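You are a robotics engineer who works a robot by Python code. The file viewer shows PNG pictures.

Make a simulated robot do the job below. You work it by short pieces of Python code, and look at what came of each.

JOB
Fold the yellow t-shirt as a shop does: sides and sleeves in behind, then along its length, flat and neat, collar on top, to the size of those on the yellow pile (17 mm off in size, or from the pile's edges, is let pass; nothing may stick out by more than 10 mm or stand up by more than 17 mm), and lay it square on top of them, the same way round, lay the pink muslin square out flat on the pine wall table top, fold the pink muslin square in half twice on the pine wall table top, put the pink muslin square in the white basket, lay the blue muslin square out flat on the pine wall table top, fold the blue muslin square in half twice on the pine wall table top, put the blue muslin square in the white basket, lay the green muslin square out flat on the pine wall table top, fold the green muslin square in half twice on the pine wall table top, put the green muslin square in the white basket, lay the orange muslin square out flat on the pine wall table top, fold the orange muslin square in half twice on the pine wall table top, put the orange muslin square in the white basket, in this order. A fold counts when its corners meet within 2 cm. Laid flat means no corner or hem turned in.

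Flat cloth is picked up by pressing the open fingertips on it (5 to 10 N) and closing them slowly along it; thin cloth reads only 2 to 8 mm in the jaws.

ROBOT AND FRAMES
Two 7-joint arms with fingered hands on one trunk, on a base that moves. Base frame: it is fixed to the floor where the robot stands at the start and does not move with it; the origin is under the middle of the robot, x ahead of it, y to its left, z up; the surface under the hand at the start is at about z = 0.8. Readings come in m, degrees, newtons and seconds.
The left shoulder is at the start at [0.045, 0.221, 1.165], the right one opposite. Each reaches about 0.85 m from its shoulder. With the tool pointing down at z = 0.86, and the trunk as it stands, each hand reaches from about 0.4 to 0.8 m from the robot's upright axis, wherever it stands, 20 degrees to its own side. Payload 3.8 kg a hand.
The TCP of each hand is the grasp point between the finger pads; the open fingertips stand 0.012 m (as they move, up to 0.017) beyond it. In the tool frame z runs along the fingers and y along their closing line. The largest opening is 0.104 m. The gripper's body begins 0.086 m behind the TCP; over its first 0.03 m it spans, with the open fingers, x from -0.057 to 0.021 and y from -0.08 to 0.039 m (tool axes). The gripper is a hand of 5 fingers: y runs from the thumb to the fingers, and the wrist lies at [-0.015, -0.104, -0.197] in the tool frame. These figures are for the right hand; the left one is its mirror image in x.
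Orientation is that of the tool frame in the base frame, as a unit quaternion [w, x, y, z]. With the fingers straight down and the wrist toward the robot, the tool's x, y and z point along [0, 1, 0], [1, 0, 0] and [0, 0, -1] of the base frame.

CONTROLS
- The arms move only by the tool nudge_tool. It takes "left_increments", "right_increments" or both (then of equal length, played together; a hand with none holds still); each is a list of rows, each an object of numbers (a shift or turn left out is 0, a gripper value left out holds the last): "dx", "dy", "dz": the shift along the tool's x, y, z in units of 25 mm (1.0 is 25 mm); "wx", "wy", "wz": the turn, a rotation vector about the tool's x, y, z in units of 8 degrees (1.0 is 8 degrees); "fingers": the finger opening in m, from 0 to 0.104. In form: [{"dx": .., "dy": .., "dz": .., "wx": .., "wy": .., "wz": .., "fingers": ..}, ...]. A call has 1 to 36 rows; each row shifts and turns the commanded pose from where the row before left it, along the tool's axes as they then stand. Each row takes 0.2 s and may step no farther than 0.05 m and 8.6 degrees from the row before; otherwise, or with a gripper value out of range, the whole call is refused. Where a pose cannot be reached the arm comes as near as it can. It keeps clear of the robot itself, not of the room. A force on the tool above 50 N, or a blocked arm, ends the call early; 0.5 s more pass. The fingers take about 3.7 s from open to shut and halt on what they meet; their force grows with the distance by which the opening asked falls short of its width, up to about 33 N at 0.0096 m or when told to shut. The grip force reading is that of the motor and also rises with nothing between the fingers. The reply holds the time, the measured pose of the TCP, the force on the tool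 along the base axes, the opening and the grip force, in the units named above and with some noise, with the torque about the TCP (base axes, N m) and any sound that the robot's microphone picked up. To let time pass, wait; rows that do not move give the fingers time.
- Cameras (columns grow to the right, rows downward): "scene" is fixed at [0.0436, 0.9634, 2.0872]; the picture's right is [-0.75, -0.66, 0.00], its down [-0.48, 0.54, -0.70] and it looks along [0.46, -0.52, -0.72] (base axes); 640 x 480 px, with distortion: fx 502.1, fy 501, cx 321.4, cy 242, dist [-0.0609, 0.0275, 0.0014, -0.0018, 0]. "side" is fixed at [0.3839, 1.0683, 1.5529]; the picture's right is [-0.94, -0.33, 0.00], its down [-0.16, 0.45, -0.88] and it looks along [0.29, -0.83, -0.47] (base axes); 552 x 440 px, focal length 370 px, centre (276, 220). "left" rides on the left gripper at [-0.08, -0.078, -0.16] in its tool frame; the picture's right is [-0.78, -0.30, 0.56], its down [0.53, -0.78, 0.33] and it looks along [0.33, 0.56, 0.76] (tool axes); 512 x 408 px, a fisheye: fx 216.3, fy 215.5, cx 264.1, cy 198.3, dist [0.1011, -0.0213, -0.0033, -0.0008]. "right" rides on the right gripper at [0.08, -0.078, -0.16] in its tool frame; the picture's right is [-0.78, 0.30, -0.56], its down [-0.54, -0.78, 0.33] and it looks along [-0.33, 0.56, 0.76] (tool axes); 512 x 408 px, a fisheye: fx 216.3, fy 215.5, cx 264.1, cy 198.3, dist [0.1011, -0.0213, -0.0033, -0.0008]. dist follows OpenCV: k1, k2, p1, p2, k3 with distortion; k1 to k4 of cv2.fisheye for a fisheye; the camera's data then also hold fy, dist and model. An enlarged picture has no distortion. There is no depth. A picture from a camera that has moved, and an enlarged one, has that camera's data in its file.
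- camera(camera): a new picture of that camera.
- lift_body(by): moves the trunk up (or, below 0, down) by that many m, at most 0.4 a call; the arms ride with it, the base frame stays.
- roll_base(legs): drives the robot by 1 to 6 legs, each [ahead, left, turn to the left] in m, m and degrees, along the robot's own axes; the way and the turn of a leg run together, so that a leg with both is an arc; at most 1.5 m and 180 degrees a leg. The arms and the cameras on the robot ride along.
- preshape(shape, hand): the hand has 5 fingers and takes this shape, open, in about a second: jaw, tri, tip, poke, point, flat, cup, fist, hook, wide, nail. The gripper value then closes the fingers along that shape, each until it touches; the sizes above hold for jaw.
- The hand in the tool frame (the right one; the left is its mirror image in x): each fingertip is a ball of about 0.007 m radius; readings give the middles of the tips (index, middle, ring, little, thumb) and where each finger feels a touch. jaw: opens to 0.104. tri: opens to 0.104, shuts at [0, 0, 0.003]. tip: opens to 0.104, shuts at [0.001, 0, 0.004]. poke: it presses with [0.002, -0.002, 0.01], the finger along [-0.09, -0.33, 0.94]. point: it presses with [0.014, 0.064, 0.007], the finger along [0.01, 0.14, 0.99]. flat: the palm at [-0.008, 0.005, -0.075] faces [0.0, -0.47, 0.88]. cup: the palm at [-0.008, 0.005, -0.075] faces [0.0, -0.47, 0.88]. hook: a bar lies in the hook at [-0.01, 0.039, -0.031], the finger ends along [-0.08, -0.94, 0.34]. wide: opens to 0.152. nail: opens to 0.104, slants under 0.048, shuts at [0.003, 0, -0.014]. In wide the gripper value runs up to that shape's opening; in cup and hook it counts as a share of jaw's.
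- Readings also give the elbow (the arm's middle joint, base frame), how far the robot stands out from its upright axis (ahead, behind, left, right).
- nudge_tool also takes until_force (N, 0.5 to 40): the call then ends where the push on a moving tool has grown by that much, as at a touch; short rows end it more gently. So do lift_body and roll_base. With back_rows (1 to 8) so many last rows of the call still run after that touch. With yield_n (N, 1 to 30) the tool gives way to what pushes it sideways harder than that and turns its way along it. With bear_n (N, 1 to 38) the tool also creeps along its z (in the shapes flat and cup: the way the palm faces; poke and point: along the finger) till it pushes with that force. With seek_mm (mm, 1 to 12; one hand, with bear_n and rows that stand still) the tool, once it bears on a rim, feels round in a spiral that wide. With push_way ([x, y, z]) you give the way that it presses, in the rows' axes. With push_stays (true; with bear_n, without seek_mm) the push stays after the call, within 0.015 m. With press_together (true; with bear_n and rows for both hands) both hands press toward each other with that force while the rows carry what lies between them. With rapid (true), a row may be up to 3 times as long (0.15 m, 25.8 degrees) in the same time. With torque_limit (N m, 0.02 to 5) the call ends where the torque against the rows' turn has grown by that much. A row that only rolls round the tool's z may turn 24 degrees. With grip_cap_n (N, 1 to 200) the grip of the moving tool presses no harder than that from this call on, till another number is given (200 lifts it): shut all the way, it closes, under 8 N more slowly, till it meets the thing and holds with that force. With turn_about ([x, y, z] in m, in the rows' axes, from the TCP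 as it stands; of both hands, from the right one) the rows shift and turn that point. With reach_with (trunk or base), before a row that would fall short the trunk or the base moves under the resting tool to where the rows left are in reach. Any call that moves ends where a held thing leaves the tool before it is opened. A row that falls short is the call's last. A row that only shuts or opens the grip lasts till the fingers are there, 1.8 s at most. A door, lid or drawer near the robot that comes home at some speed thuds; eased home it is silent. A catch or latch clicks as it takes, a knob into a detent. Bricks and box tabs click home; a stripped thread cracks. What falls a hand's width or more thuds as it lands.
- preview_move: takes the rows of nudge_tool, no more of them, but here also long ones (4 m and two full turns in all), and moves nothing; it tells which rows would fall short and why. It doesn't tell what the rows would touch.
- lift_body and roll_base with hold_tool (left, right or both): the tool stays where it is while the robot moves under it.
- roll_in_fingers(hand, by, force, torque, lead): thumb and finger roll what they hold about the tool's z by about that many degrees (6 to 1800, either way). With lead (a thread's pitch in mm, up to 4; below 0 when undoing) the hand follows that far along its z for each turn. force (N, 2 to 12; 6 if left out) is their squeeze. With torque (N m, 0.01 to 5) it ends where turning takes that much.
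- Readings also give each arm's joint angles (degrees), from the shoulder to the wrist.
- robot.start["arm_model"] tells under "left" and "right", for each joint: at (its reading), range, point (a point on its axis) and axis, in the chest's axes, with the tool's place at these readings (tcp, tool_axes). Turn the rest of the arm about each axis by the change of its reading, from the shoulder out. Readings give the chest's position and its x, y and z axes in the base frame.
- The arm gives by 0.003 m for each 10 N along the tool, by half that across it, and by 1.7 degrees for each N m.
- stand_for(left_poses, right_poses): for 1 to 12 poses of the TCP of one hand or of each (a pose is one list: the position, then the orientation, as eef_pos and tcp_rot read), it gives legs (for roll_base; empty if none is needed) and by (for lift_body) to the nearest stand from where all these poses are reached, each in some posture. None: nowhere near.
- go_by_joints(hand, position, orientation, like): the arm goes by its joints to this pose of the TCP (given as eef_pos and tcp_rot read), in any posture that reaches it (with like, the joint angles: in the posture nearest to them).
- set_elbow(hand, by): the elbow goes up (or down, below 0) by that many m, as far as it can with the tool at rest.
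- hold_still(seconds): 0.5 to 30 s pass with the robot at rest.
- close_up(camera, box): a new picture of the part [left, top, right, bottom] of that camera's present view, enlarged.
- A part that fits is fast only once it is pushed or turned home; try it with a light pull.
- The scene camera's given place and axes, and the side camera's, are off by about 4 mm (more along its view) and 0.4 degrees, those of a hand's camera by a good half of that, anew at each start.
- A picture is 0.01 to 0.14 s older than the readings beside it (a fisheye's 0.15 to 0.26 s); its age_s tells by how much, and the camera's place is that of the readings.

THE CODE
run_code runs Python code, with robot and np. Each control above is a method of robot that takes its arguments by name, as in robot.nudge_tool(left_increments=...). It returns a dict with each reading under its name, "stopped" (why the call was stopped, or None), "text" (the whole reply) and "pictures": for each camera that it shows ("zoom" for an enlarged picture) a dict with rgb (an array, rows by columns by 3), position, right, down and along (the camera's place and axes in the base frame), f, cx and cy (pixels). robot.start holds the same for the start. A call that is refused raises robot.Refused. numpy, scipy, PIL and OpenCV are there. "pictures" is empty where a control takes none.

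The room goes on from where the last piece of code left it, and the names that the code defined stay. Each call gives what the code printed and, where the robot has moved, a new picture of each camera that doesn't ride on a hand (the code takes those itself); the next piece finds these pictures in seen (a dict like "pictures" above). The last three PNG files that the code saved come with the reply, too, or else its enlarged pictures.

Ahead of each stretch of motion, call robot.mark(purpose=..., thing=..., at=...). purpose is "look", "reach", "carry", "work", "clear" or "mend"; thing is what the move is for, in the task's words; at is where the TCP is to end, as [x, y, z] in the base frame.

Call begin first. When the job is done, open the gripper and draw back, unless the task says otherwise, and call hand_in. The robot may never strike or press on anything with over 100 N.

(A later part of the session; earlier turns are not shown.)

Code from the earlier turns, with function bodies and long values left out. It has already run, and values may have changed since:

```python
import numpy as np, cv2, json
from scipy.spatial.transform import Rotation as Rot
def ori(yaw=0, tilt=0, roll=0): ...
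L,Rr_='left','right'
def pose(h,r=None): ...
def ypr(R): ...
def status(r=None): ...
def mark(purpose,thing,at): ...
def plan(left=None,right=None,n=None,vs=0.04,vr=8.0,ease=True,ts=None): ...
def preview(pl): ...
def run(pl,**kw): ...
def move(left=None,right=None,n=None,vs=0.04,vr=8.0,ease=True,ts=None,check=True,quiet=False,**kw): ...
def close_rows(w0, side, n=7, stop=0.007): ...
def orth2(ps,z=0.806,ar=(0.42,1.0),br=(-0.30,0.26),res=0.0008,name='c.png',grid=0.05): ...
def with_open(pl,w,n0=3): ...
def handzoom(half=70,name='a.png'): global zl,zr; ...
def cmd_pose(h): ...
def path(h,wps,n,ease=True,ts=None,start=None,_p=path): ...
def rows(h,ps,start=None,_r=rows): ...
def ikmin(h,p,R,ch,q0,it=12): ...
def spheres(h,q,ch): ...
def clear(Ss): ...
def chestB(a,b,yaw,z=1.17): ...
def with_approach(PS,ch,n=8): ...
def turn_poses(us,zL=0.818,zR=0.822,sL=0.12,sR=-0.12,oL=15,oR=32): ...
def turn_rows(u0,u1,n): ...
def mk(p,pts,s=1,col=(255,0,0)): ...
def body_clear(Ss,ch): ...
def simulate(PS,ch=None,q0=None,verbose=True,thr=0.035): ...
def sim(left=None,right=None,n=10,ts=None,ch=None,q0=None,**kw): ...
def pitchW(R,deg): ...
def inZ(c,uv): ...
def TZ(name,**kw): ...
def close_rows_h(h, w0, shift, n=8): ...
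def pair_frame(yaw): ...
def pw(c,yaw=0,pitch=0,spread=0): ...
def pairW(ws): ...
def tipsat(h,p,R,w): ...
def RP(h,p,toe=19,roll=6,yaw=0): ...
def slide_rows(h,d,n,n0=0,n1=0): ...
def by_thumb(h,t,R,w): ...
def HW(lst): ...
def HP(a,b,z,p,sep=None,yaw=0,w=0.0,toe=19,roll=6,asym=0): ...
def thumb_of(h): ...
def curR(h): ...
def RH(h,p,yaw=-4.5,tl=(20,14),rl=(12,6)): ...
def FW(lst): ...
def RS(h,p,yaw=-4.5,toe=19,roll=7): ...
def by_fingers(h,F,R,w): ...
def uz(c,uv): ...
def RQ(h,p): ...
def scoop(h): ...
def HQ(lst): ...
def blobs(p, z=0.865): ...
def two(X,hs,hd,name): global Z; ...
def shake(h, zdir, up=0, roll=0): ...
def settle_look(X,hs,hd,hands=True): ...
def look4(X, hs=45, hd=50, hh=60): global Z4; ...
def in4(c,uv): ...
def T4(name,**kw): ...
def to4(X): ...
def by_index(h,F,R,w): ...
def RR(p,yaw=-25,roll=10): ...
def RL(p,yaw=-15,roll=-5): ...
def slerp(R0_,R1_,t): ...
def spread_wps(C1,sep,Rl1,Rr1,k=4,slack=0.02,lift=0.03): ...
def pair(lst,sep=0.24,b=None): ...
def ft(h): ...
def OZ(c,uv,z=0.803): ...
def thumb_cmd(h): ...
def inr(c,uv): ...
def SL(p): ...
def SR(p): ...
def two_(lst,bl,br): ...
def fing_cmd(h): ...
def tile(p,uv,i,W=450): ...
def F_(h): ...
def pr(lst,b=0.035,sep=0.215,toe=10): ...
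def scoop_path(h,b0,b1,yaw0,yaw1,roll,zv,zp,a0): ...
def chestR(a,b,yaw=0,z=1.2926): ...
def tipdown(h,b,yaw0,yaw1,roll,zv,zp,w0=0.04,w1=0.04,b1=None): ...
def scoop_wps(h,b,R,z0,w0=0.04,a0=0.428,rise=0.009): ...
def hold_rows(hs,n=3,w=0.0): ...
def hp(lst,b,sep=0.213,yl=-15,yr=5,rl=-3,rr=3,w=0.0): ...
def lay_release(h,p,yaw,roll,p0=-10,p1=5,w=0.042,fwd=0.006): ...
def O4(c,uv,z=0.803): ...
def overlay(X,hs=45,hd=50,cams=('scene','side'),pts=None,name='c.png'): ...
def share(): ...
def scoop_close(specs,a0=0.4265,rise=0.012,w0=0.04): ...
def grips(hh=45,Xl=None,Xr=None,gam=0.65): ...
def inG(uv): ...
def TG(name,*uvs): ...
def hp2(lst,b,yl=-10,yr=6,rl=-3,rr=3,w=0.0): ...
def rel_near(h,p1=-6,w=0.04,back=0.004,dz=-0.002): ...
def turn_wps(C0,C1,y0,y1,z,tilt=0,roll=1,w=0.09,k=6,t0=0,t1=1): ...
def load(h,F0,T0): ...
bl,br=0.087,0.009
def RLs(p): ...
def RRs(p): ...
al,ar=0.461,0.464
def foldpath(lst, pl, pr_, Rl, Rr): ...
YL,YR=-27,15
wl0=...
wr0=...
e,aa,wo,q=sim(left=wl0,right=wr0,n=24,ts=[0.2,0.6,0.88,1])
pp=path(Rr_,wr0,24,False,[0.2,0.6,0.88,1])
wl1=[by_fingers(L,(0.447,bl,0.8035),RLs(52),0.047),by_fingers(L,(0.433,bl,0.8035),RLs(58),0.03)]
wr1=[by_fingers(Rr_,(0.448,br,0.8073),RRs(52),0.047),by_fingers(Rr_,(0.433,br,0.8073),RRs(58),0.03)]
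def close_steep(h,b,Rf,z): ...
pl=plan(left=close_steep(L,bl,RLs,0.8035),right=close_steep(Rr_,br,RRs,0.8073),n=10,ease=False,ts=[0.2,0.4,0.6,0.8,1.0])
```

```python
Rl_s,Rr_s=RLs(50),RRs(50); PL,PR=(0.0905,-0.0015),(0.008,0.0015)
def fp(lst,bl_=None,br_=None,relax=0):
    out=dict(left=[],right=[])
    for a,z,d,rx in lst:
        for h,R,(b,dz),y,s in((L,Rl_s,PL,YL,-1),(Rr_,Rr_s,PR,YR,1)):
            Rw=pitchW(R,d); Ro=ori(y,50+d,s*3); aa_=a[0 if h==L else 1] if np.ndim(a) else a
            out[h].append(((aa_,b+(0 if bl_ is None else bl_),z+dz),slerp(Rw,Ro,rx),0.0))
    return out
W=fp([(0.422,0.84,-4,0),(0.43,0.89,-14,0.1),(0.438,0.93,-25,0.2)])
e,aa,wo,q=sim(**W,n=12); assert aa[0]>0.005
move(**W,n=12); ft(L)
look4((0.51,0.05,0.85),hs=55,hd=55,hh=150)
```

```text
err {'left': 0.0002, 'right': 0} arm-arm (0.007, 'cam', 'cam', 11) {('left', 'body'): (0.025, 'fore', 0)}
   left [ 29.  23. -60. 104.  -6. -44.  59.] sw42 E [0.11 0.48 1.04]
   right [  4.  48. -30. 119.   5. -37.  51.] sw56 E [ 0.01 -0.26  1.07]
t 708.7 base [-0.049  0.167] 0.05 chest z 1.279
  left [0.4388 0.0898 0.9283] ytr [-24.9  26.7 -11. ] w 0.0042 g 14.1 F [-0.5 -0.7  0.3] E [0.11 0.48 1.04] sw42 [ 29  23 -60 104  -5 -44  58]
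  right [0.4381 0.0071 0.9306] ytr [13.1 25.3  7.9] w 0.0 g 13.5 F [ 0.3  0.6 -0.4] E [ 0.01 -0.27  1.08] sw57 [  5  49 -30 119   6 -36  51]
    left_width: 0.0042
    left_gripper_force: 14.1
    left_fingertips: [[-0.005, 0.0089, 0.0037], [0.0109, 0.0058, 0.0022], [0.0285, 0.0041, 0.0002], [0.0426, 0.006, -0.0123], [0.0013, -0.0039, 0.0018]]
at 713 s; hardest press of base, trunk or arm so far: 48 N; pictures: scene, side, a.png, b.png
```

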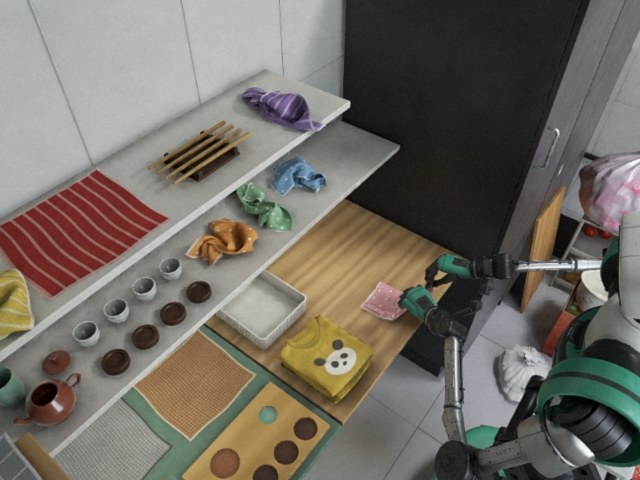

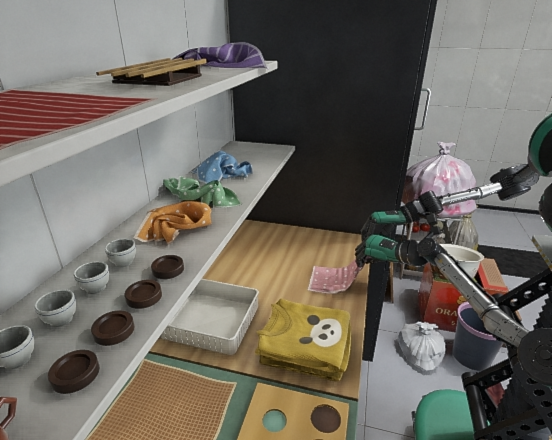

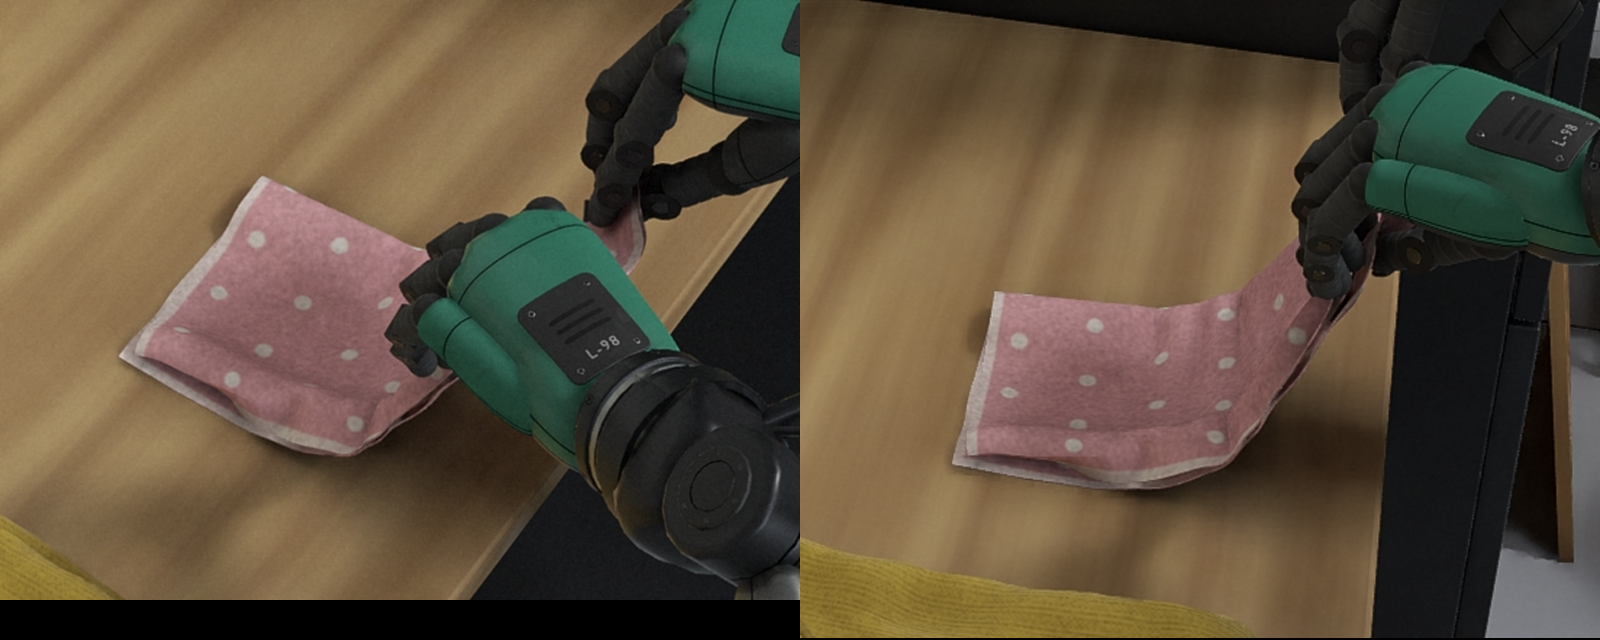

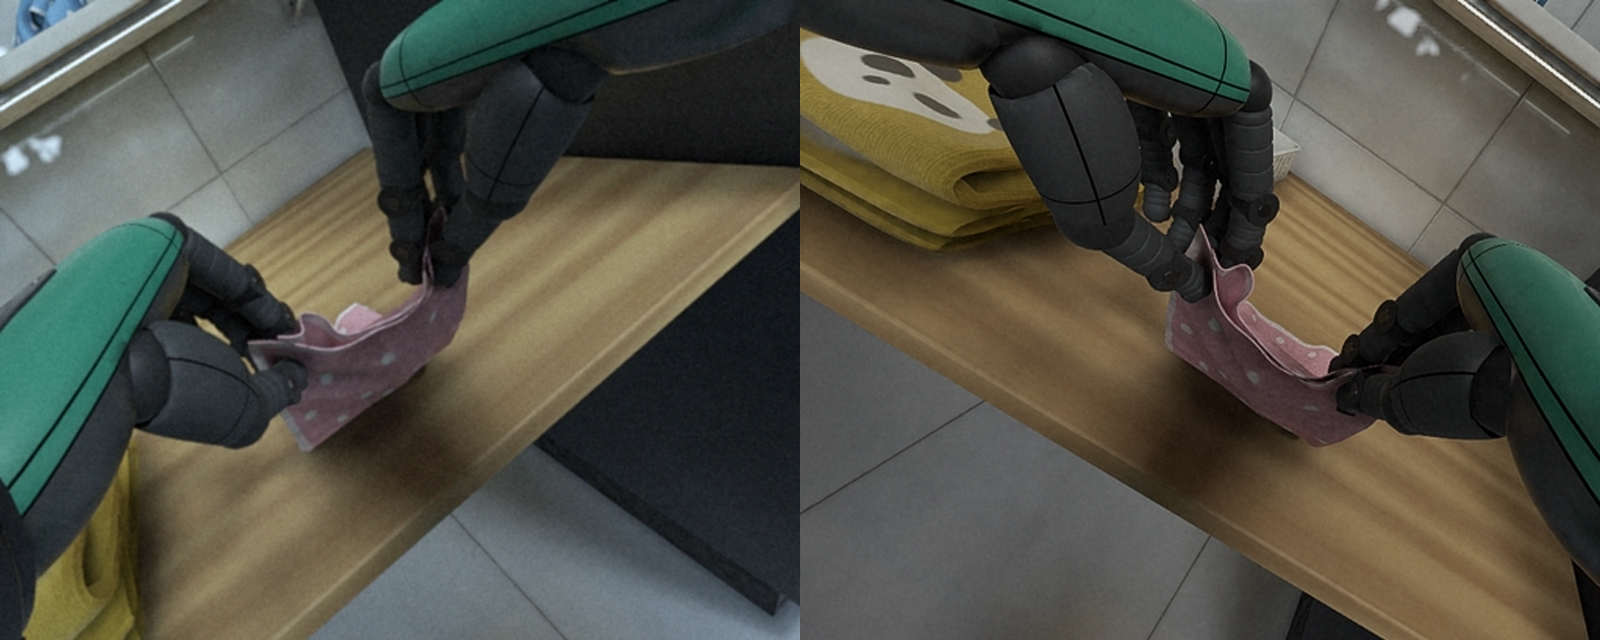

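```python
T4('far open bottom',scene=(118,356),side=(952,465)); T4('far fold top',scene=(263,177),side=(994,292)); T4('far top curl',scene=(138,353),side=(969,454))
T4('held bottom corner',left=(247,341),right=(1200,224))
print(pose(L)[0],pose(Rr_)[0])
for rx in(0.2,0.3):
  for ty in(0,):
    W=fp([(0.49,0.92,-38,rx),(0.54,0.875,-50,rx),(0.565,0.832,-57,rx)],bl_=0.006)
    e,aa,wo,q=sim(**W,n=14); print(ypr(W['left'][-1][1]),ypr(W['right'][-1][1]),tipsat(L,*W['left'][-1])[:,2],tipsat(Rr_,*W['right'][-1])[:,2])
print(preview(plan(**W)))
```

```text
far open bottom [0.6077 0.1172 0.8025] [array([0.4, 0.5]), array([-0.2, -0.3])]
far fold top [ 0.6101 -0.0028  0.8108] [array([-0.3, -0.5]), array([0.6, 0.5])]
far top curl [0.6009 0.1123 0.8057] [array([-0.1, -0.2]), array([0.4, 0.3])]
held bottom corner [0.42   0.0982 0.9666] [array([-0.4, -0.5]), array([-0.3,  0.5])]
[0.4388 0.0898 0.9283] [0.4381 0.0071 0.9306]
err {'left': 0.0002, 'right': 0} arm-arm (-0.004, 'cam', 'cam', 13) {}
   left [ 60.  -8. -58.  21.  62. -37.   6.] sw48 E [0.22 0.32 1.14]
   right [ 47.  23. -48.  57.  50. -50.  15.] sw52 E [ 0.18 -0.15  1.1 ]
[-16.4451  -4.6979 -19.4041] [ 7.6109 -6.5969 11.9565] [0.828 0.823 0.821 0.83  0.829] [0.83  0.827 0.827 0.838 0.832]
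err {'left': 0.0001, 'right': 0} arm-arm (-0.011, 'cam', 'cam', 13) {}
   left [ 61. -10. -58.  19.  61. -38.   4.] sw48 E [0.22 0.31 1.15]
   right [ 47.  23. -48.  57.  49. -51.  14.] sw52 E [ 0.18 -0.15  1.1 ]
[-17.7725  -4.8218 -17.3346] [ 8.5419 -6.5835 10.8351] [0.828 0.823 0.822 0.831 0.829] [0.83  0.827 0.827 0.839 0.832]
every row is in reach
at 713 s; hardest press of base, trunk or arm so far: 48 N; pictures: scene, side
```

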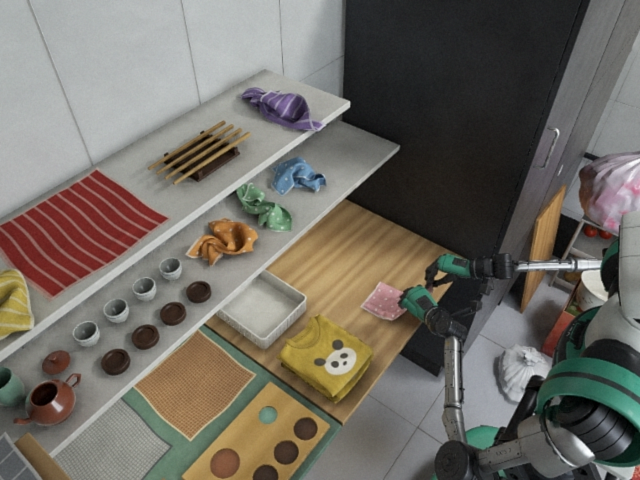

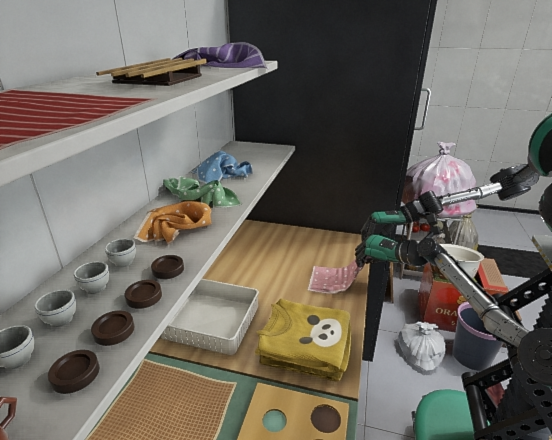

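```python
def fp2(lst):
    out=dict(left=[],right=[])
    for a,z,d,rx,toe,db in lst:
        for h,R,(b,dz),y,s in((L,Rl_s,PL,YL,-1),(Rr_,Rr_s,PR,YR,1)):
            Rw=slerp(pitchW(R,d),ori(y,50+d,s*3),rx); Rw=Rot.from_euler('z',toe*(-0.6 if h==L else 1.4),degrees=True).as_matrix()@Rw
            aa_=a[0 if h==L else 1] if np.ndim(a) else a
            out[h].append(((aa_,b+db,z+dz),Rw,0.0))
    return out
W=fp2([(0.485,0.922,-36,0.15,3,0.001),(0.53,0.885,-48,0.12,5,0.002),((0.551,0.554),0.846,-55,0.12,6,0.002)])
e,aa,wo,q=sim(**W,n=14); print(ypr(W['left'][-1][1]),ypr(W['right'][-1][1])); assert aa[0]>0.004
move(**W,n=14); ft(L)
look4((0.55,0.055,0.83),hs=45,hd=45,hh=130)
```

```text
err {'left': 0.0001, 'right': 0} arm-arm (0.011, 'cam', 'cam', 0) {}
   left [ 56.   1. -63.  40.  60. -39.  15.] sw53 E [0.22 0.37 1.12]
   right [ 47.  28. -51.  62.  60. -49.   6.] sw57 E [ 0.18 -0.17  1.1 ]
[-19.6991  -2.5603 -20.6301] [15.7004 -4.5835 12.6693]
t 715.8 base [-0.049  0.167] 0.05 chest z 1.279
  left [0.5503 0.0939 0.8444] ytr [-19.2  -2.5 -20.6] w 0.0014 g 13.8 F [ 0.1 -0.5  0.5] E [0.22 0.37 1.11] sw52 [ 55   2 -62  42  58 -40  16]
  right [0.5548 0.0109 0.8488] ytr [15.7 -4.1 12.9] w 0.0 g 14.3 F [ 0.4  0.5 -0.1] E [ 0.18 -0.17  1.1 ] sw57 [ 47  28 -50  62  59 -49   7]
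    left_width: 0.0014
    left_gripper_force: 13.8
    left_fingertips: [[-0.0067, 0.0086, 0.0038], [0.0108, 0.0056, 0.0032], [0.0282, 0.0029, -0.0003], [0.0424, 0.0044, -0.0118], [0.001, -0.0023, 0.0014]]
at 716 s; hardest press of base, trunk or arm so far: 48 N; pictures: scene, side, a.png, b.png
```

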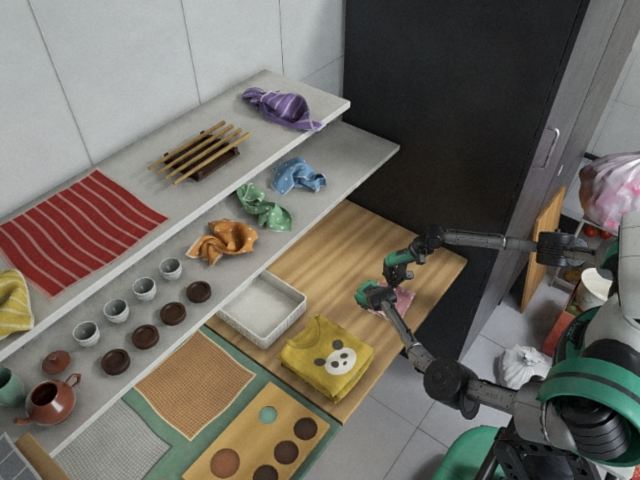

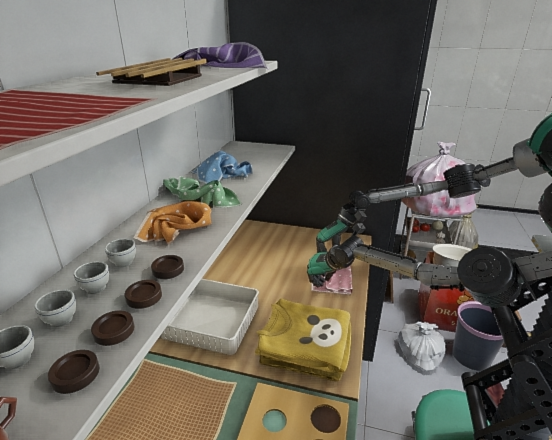

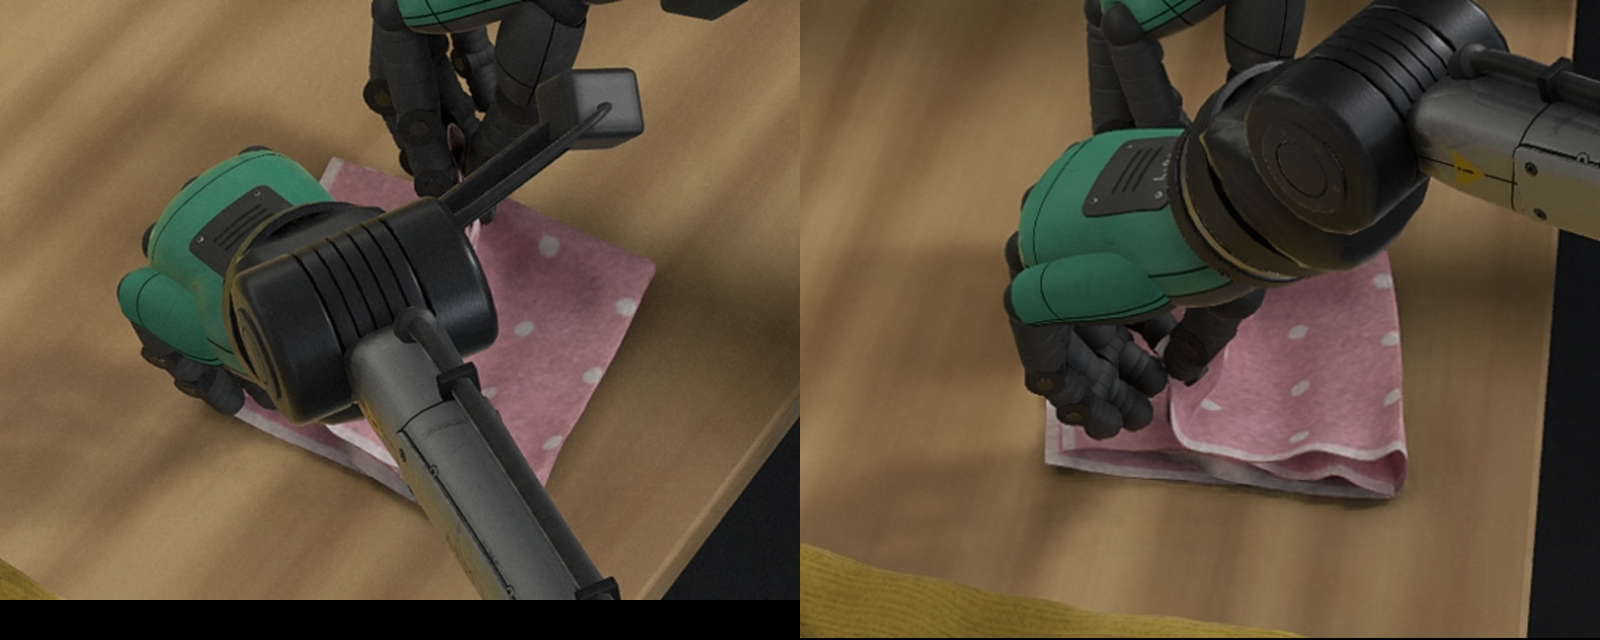

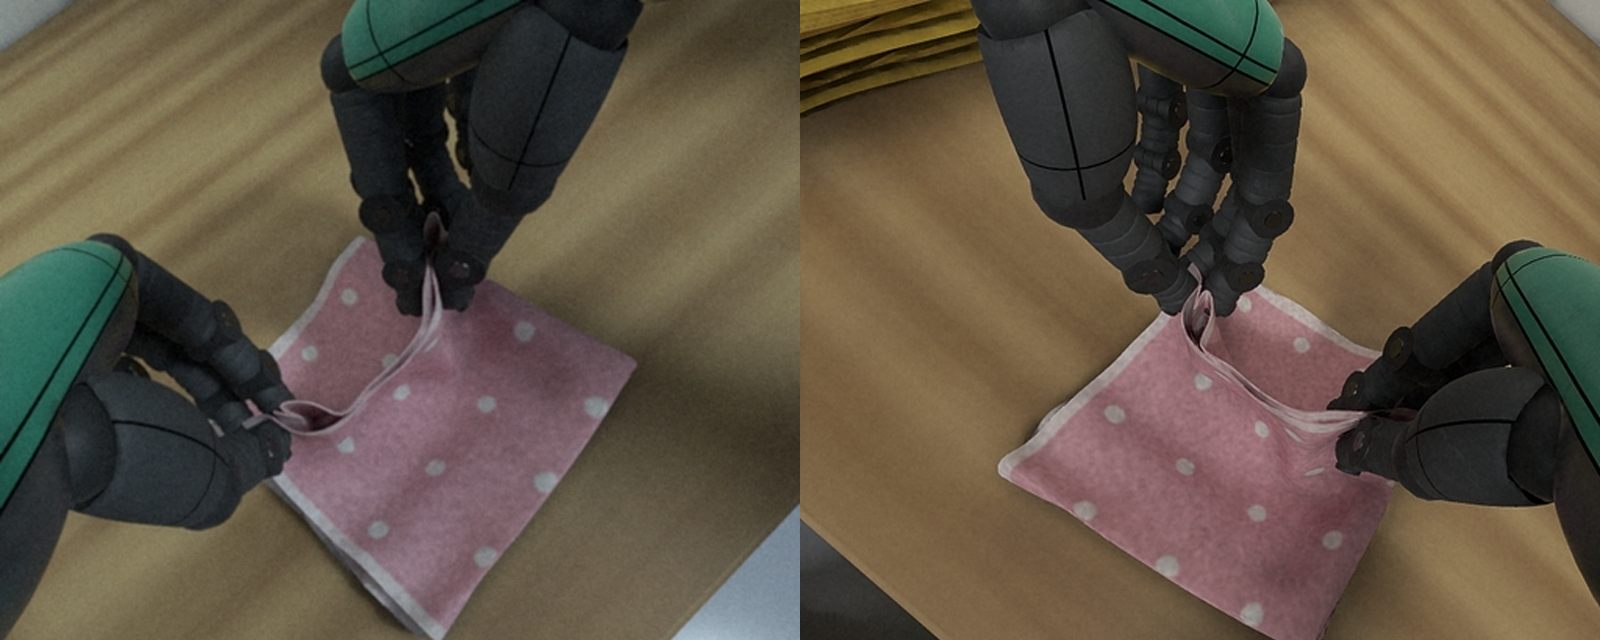

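```python
O4('side',(1408,462),0.808); T4('fold R',scene=(657,268),left=(637,365)); T4('fold L',side=(1404,445),right=(1000,465)); O4('side',(1046,464),0.8025); O4('scene',(331,157),0.8108)
T4('held corner',left=(243,424),right=(1196,263))
O4('side',(1172,415),0.82); O4('side',(1200,450),0.812)
```

```text
side (1408, 462) [0.4712 0.0878 0.808 ]
fold R [ 0.4867 -0.019   0.8274] [array([ 3.6, -1.7]), array([-3.6,  1. ])]
fold L [0.4728 0.0979 0.8229] [array([0.9, 0.1]), array([ 0.7, -0.6])]
side (1046, 464) [0.5956 0.1154 0.8025]
scene (331, 157) [ 0.6165 -0.0014  0.8108]
held corner [0.5566 0.099  0.8564] [array([-1.9, -2.4]), array([-2.1,  2.1])]
side (1172, 415) [0.5542 0.0985 0.82  ]
side (1200, 450) [0.5427 0.1053 0.812 ]
at 716 s; hardest press of base, trunk or arm so far: 48 N; pictures: none, as the robot has not moved
```

```python
Rl1,Rr1=cmd_pose(L)[1],cmd_pose(Rr_)[1]
pL=np.array((0.562,0.102,0.832)); pR=np.array((0.570,0.0195,0.835))
def rel_far(h,p,R,dp=14,w=0.04,fwd=0.006,up=0.002):
    t=np.array(p)+R@np.array([0,-0.008,0.002]); d=np.array([1.,0,0])
    return [by_thumb(h,t,pitchW(R,dp*0.35),0.014),by_thumb(h,t+d*fwd*0.5,pitchW(R,dp*0.8),0.03),by_thumb(h,t+d*fwd+np.array([0,0,up]),pitchW(R,dp),w)]
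wl=[(pL,Rl1,0.0)]+rel_far(L,pL,Rl1); wr=[(pR,Rr1,0.0)]+rel_far(Rr_,pR,Rr1)
e,aa,wo,q=sim(left=wl,right=wr,n=13,ts=[4/13,7/13,10/13,1]); print(tipsat(L,*wl[-1]),tipsat(Rr_,*wr[-1])); assert aa[0]>0.004
move(left=wl,right=wr,n=13,ease=False,ts=[4/13,7/13,10/13,1])
look4((0.55,0.055,0.82),hs=45,hd=45,hh=130)
```

```text
err {'left': 0.0001, 'right': 0.0002} arm-arm (0.005, 'cam', 'cam', 12) {}
   left [ 54.   0. -63.  38.  52. -25.  14.] sw52 E [0.21 0.36 1.11]
   right [ 45.  25. -50.  59.  53. -33.   5.] sw55 E [ 0.17 -0.16  1.09]
[[0.609 0.079 0.842]
 [0.615 0.094 0.838]
 [0.622 0.11  0.837]
 [0.626 0.129 0.847]
 [0.56  0.104 0.832]] [[ 0.618  0.039  0.844]
 [ 0.624  0.023  0.841]
 [ 0.629  0.007  0.842]
 [ 0.631 -0.01   0.855]
 [ 0.568  0.018  0.836]]
t 718.9 base [-0.049  0.167] 0.05 chest z 1.279
  left [0.5861 0.0953 0.8388] ytr [-23.6  10.8 -15.4] w 0.0378 g 0.1 F [-0.  -0.5  0.1] E [0.21 0.36 1.11] sw55 [ 55   0 -66  37  56 -24  13]
  right [0.594  0.0255 0.8421] ytr [18.5  9.1  8.7] w 0.0399 g 0.0 F [0.2 0.2 0. ] E [ 0.17 -0.16  1.09] sw54 [ 45  25 -50  59  53 -34   4]
at 719 s; hardest press of base, trunk or arm so far: 48 N; pictures: scene, side, a.png, b.png
```

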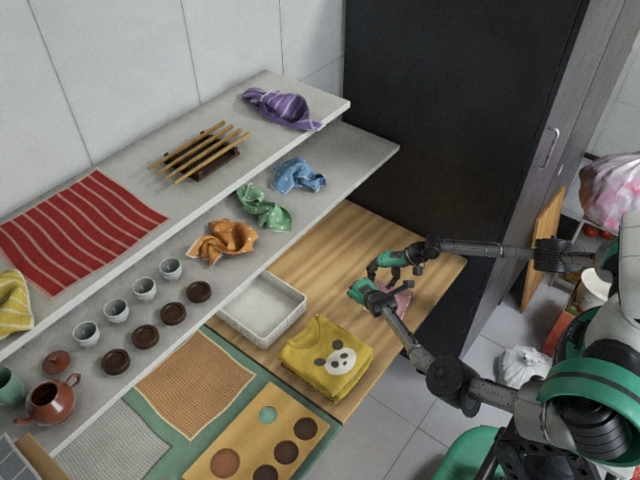

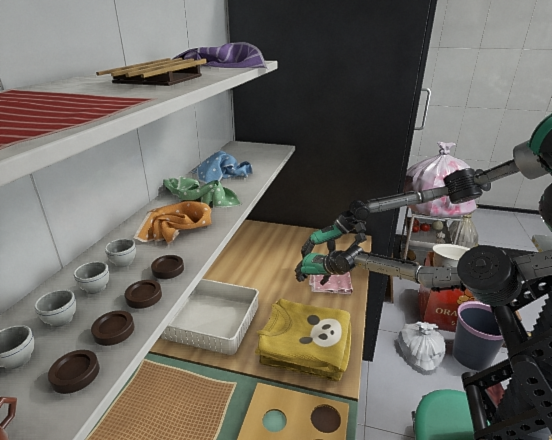

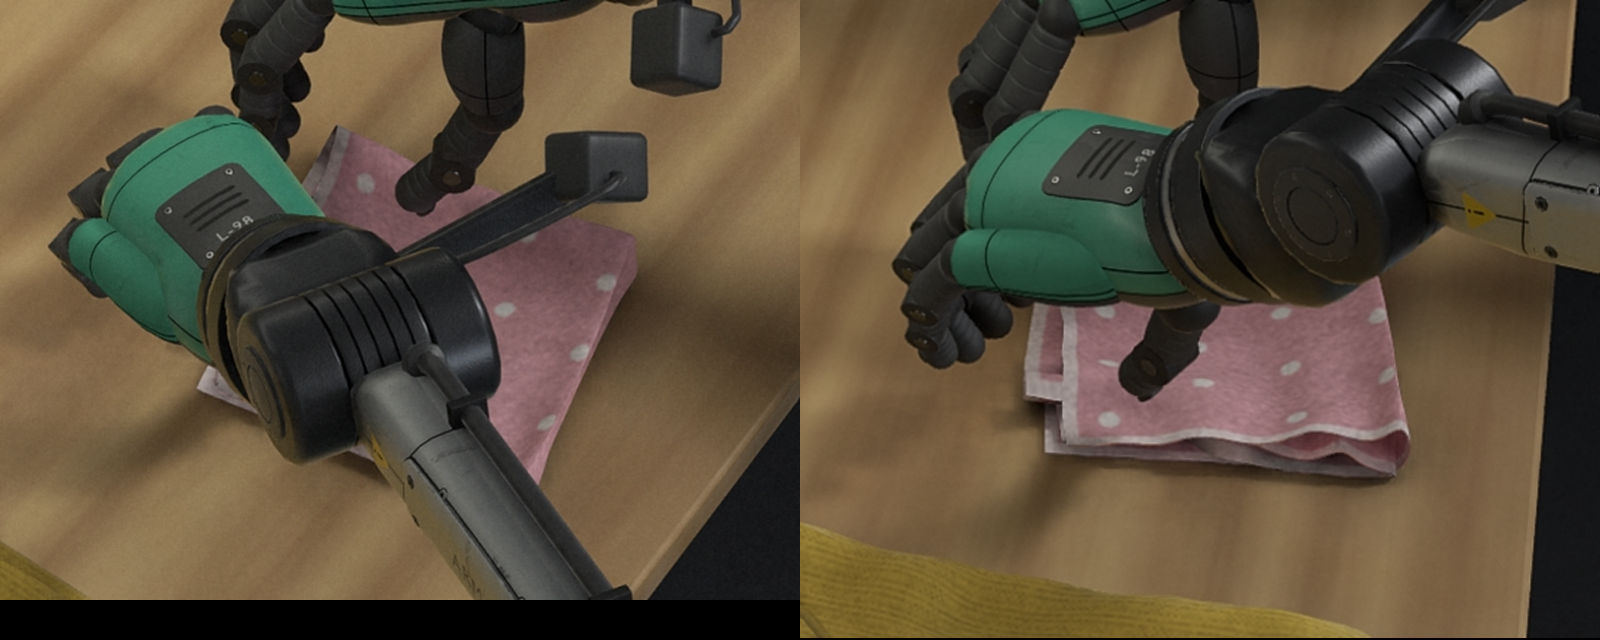

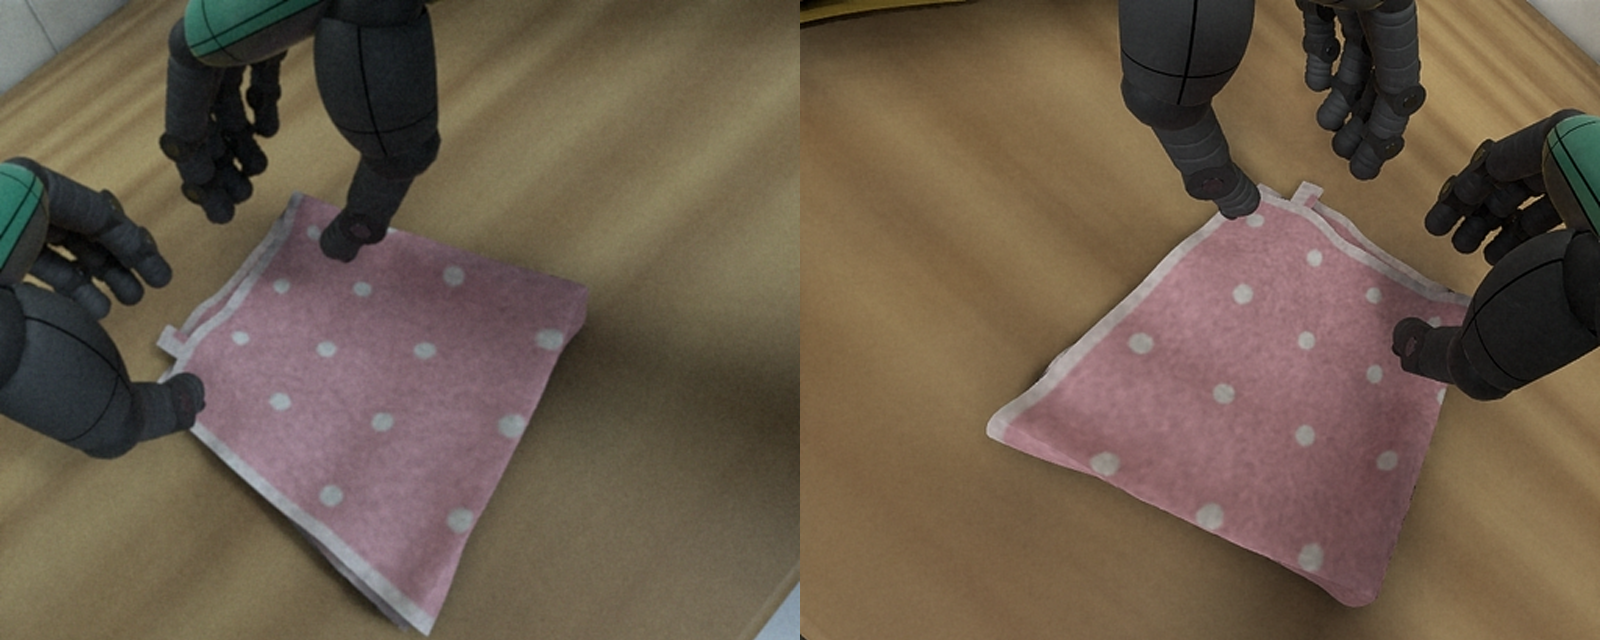

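```python
look4((0.597,0.108,0.81),hs=14,hd=13,hh=28)
```

```text
at 719 s; hardest press of base, trunk or arm so far: 48 N; pictures: a.png, b.png
```

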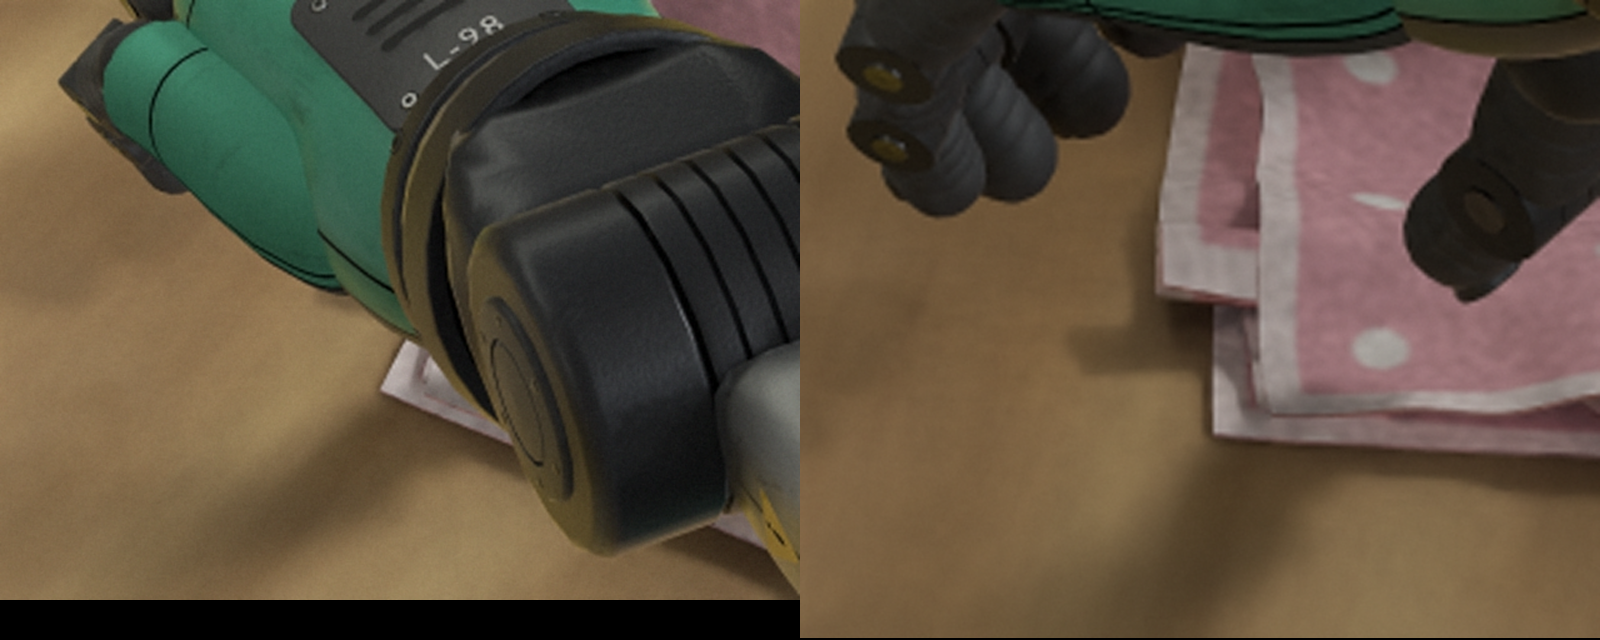

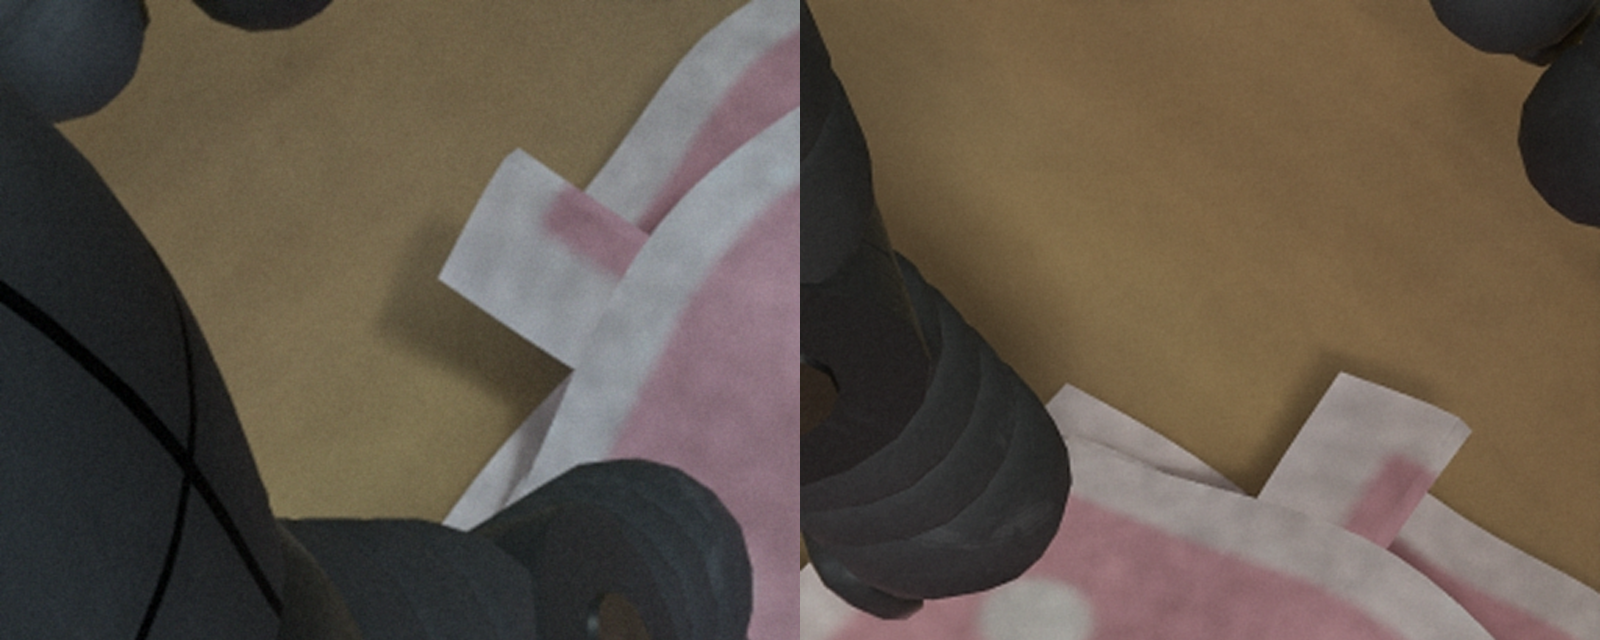

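```python
D_=T4('D',left=(439,277),right=(1340,372),side=(1163,285)); A_=T4('A',scene=(381,391),side=(1213,434),right=(1067,383)); C_=T4('C',side=(1272,415),scene=(421,378))
print(np.linalg.norm(D_-A_),np.linalg.norm(D_-C_),np.linalg.norm(A_-C_))
T4('D2',left=(439,277),right=(1340,372)); T4('pleat tip',left=(518,148),right=(1471,430))
```

```text
D [0.6045 0.1025 0.8116] [array([-20.5,  -3.2]), array([ 3.9, 14.9]), array([4.8, 1.3])]
A [0.5947 0.1198 0.8016] [array([0.3, 0.5]), array([1.1, 0.4]), array([ 1.2, -0.6])]
C [0.5885 0.1163 0.8048] [array([-4.5, -4.7]), array([3.4, 6. ])]
0.022179212449550498 0.02218612531967945 0.007775733713104268
D2 [0.5971 0.101  0.8215] [array([ -8.8, -10. ]), array([-8.8,  9.3])]
pleat tip [0.5997 0.0908 0.8233] [array([ -9.2, -10.3]), array([-9. ,  9.7])]
at 719 s; hardest press of base, trunk or arm so far: 48 N; pictures: none, as the robot has not moved
```

```python
for z in(0.812,0.816,0.82): O4('left',(439,277),z); O4('left',(518,148),z)
mark('mend','pink muslin square',(0.55,0.127,0.815))
Rfix=ori(-30,-4,2); Rhold=ori(22,12,8)
wl=[by_index(L,(0.606,0.087,0.848),ori(-27,3,-7),0.07),by_index(L,(0.603,0.0955,0.832),Rfix,0.10)]
wr=[by_thumb(Rr_,(0.575,0.022,0.838),Rhold,0.04),by_thumb(Rr_,(0.583,0.028,0.822),Rhold,0.04)]
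e,aa,wo,q=sim(left=wl,right=wr,n=10); print(tipsat(L,*wl[-1]),tipsat(Rr_,*wr[-1])); assert aa[0]>0.003
move(left=wl,right=wr,n=12)
look4((0.597,0.10,0.815),hs=22,hd=20,hh=40)
```

```text
left (439, 277) [0.6019 0.101  0.812 ]
left (518, 148) [0.606  0.0902 0.812 ]
left (439, 277) [0.5991 0.101  0.816 ]
left (518, 148) [0.6031 0.0904 0.816 ]
left (439, 277) [0.5963 0.101  0.82  ]
left (518, 148) [0.6002 0.0907 0.82  ]
err {'left': 0, 'right': 0.0002} arm-arm (0.001, 'cam', 'cam', 8) {}
   left [ 61.   2. -74.  43.  47. -45.  16.] sw64 E [0.23 0.37 1.13]
   right [ 47.  21. -50.  49.  62. -28. -10.] sw53 E [ 0.19 -0.14  1.09]
[[0.603 0.095 0.832]
 [0.611 0.11  0.833]
 [0.621 0.124 0.837]
 [0.628 0.137 0.853]
 [0.507 0.158 0.842]] [[0.632 0.053 0.832]
 [0.638 0.037 0.83 ]
 [0.644 0.021 0.832]
 [0.647 0.004 0.844]
 [0.583 0.028 0.822]]
Traceback (most recent call last):
  File "code289", line 6, in <module>
    e,aa,wo,q=sim(left=wl,right=wr,n=10); print(tipsat(L,*wl[-1]),tipsat(Rr_,*wr[-1])); assert aa[0]>0.003
                                                                                               ^^^^^^^^^^^
AssertionError
at 719 s; hardest press of base, trunk or arm so far: 48 N; pictures: none, as the robot has not moved
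```

```python
Rhold=ori(28,13,11)
wr=[by_thumb(Rr_,(0.575,0.020,0.838),Rhold,0.04),by_thumb(Rr_,(0.583,0.026,0.824),Rhold,0.04)]
e,aa,wo,q=sim(left=wl,right=wr,n=10); print(tipsat(Rr_,*wr[-1])); assert aa[0]>0.003
move(left=wl,right=wr,n=12)
look4((0.597,0.10,0.815),hs=22,hd=20,hh=40)
```

```text
err {'left': 0, 'right': 0.0001} arm-arm (0.008, 'cam', 'cam', 0) {}
   left [ 61.   2. -74.  43.  47. -45.  16.] sw64 E [0.23 0.37 1.13]
   right [ 48.  19. -46.  43.  79. -32. -32.] sw50 E [ 0.19 -0.13  1.1 ]
[[0.629 0.055 0.835]
 [0.637 0.04  0.832]
 [0.645 0.025 0.833]
 [0.649 0.007 0.844]
 [0.583 0.026 0.824]]
t 721.6 base [-0.049  0.167] 0.05 chest z 1.279
  left [0.5564 0.1278 0.8406] ytr [-30.2  -3.6   1.8] w 0.0976 g 0.1 F [0.5 0.2 0.3] E [0.23 0.37 1.13] sw63 [ 60   2 -73  44  46 -45  16]
  right [0.6073 0.0363 0.8314] ytr [27.7 12.9 10.8] w 0.0403 g 0.1 F [0.4 0.3 0. ] E [ 0.19 -0.13  1.09] sw49 [ 48  19 -46  44  78 -32 -30]
at 722 s; hardest press of base, trunk or arm so far: 48 N; pictures: scene, side, a.png, b.png
```

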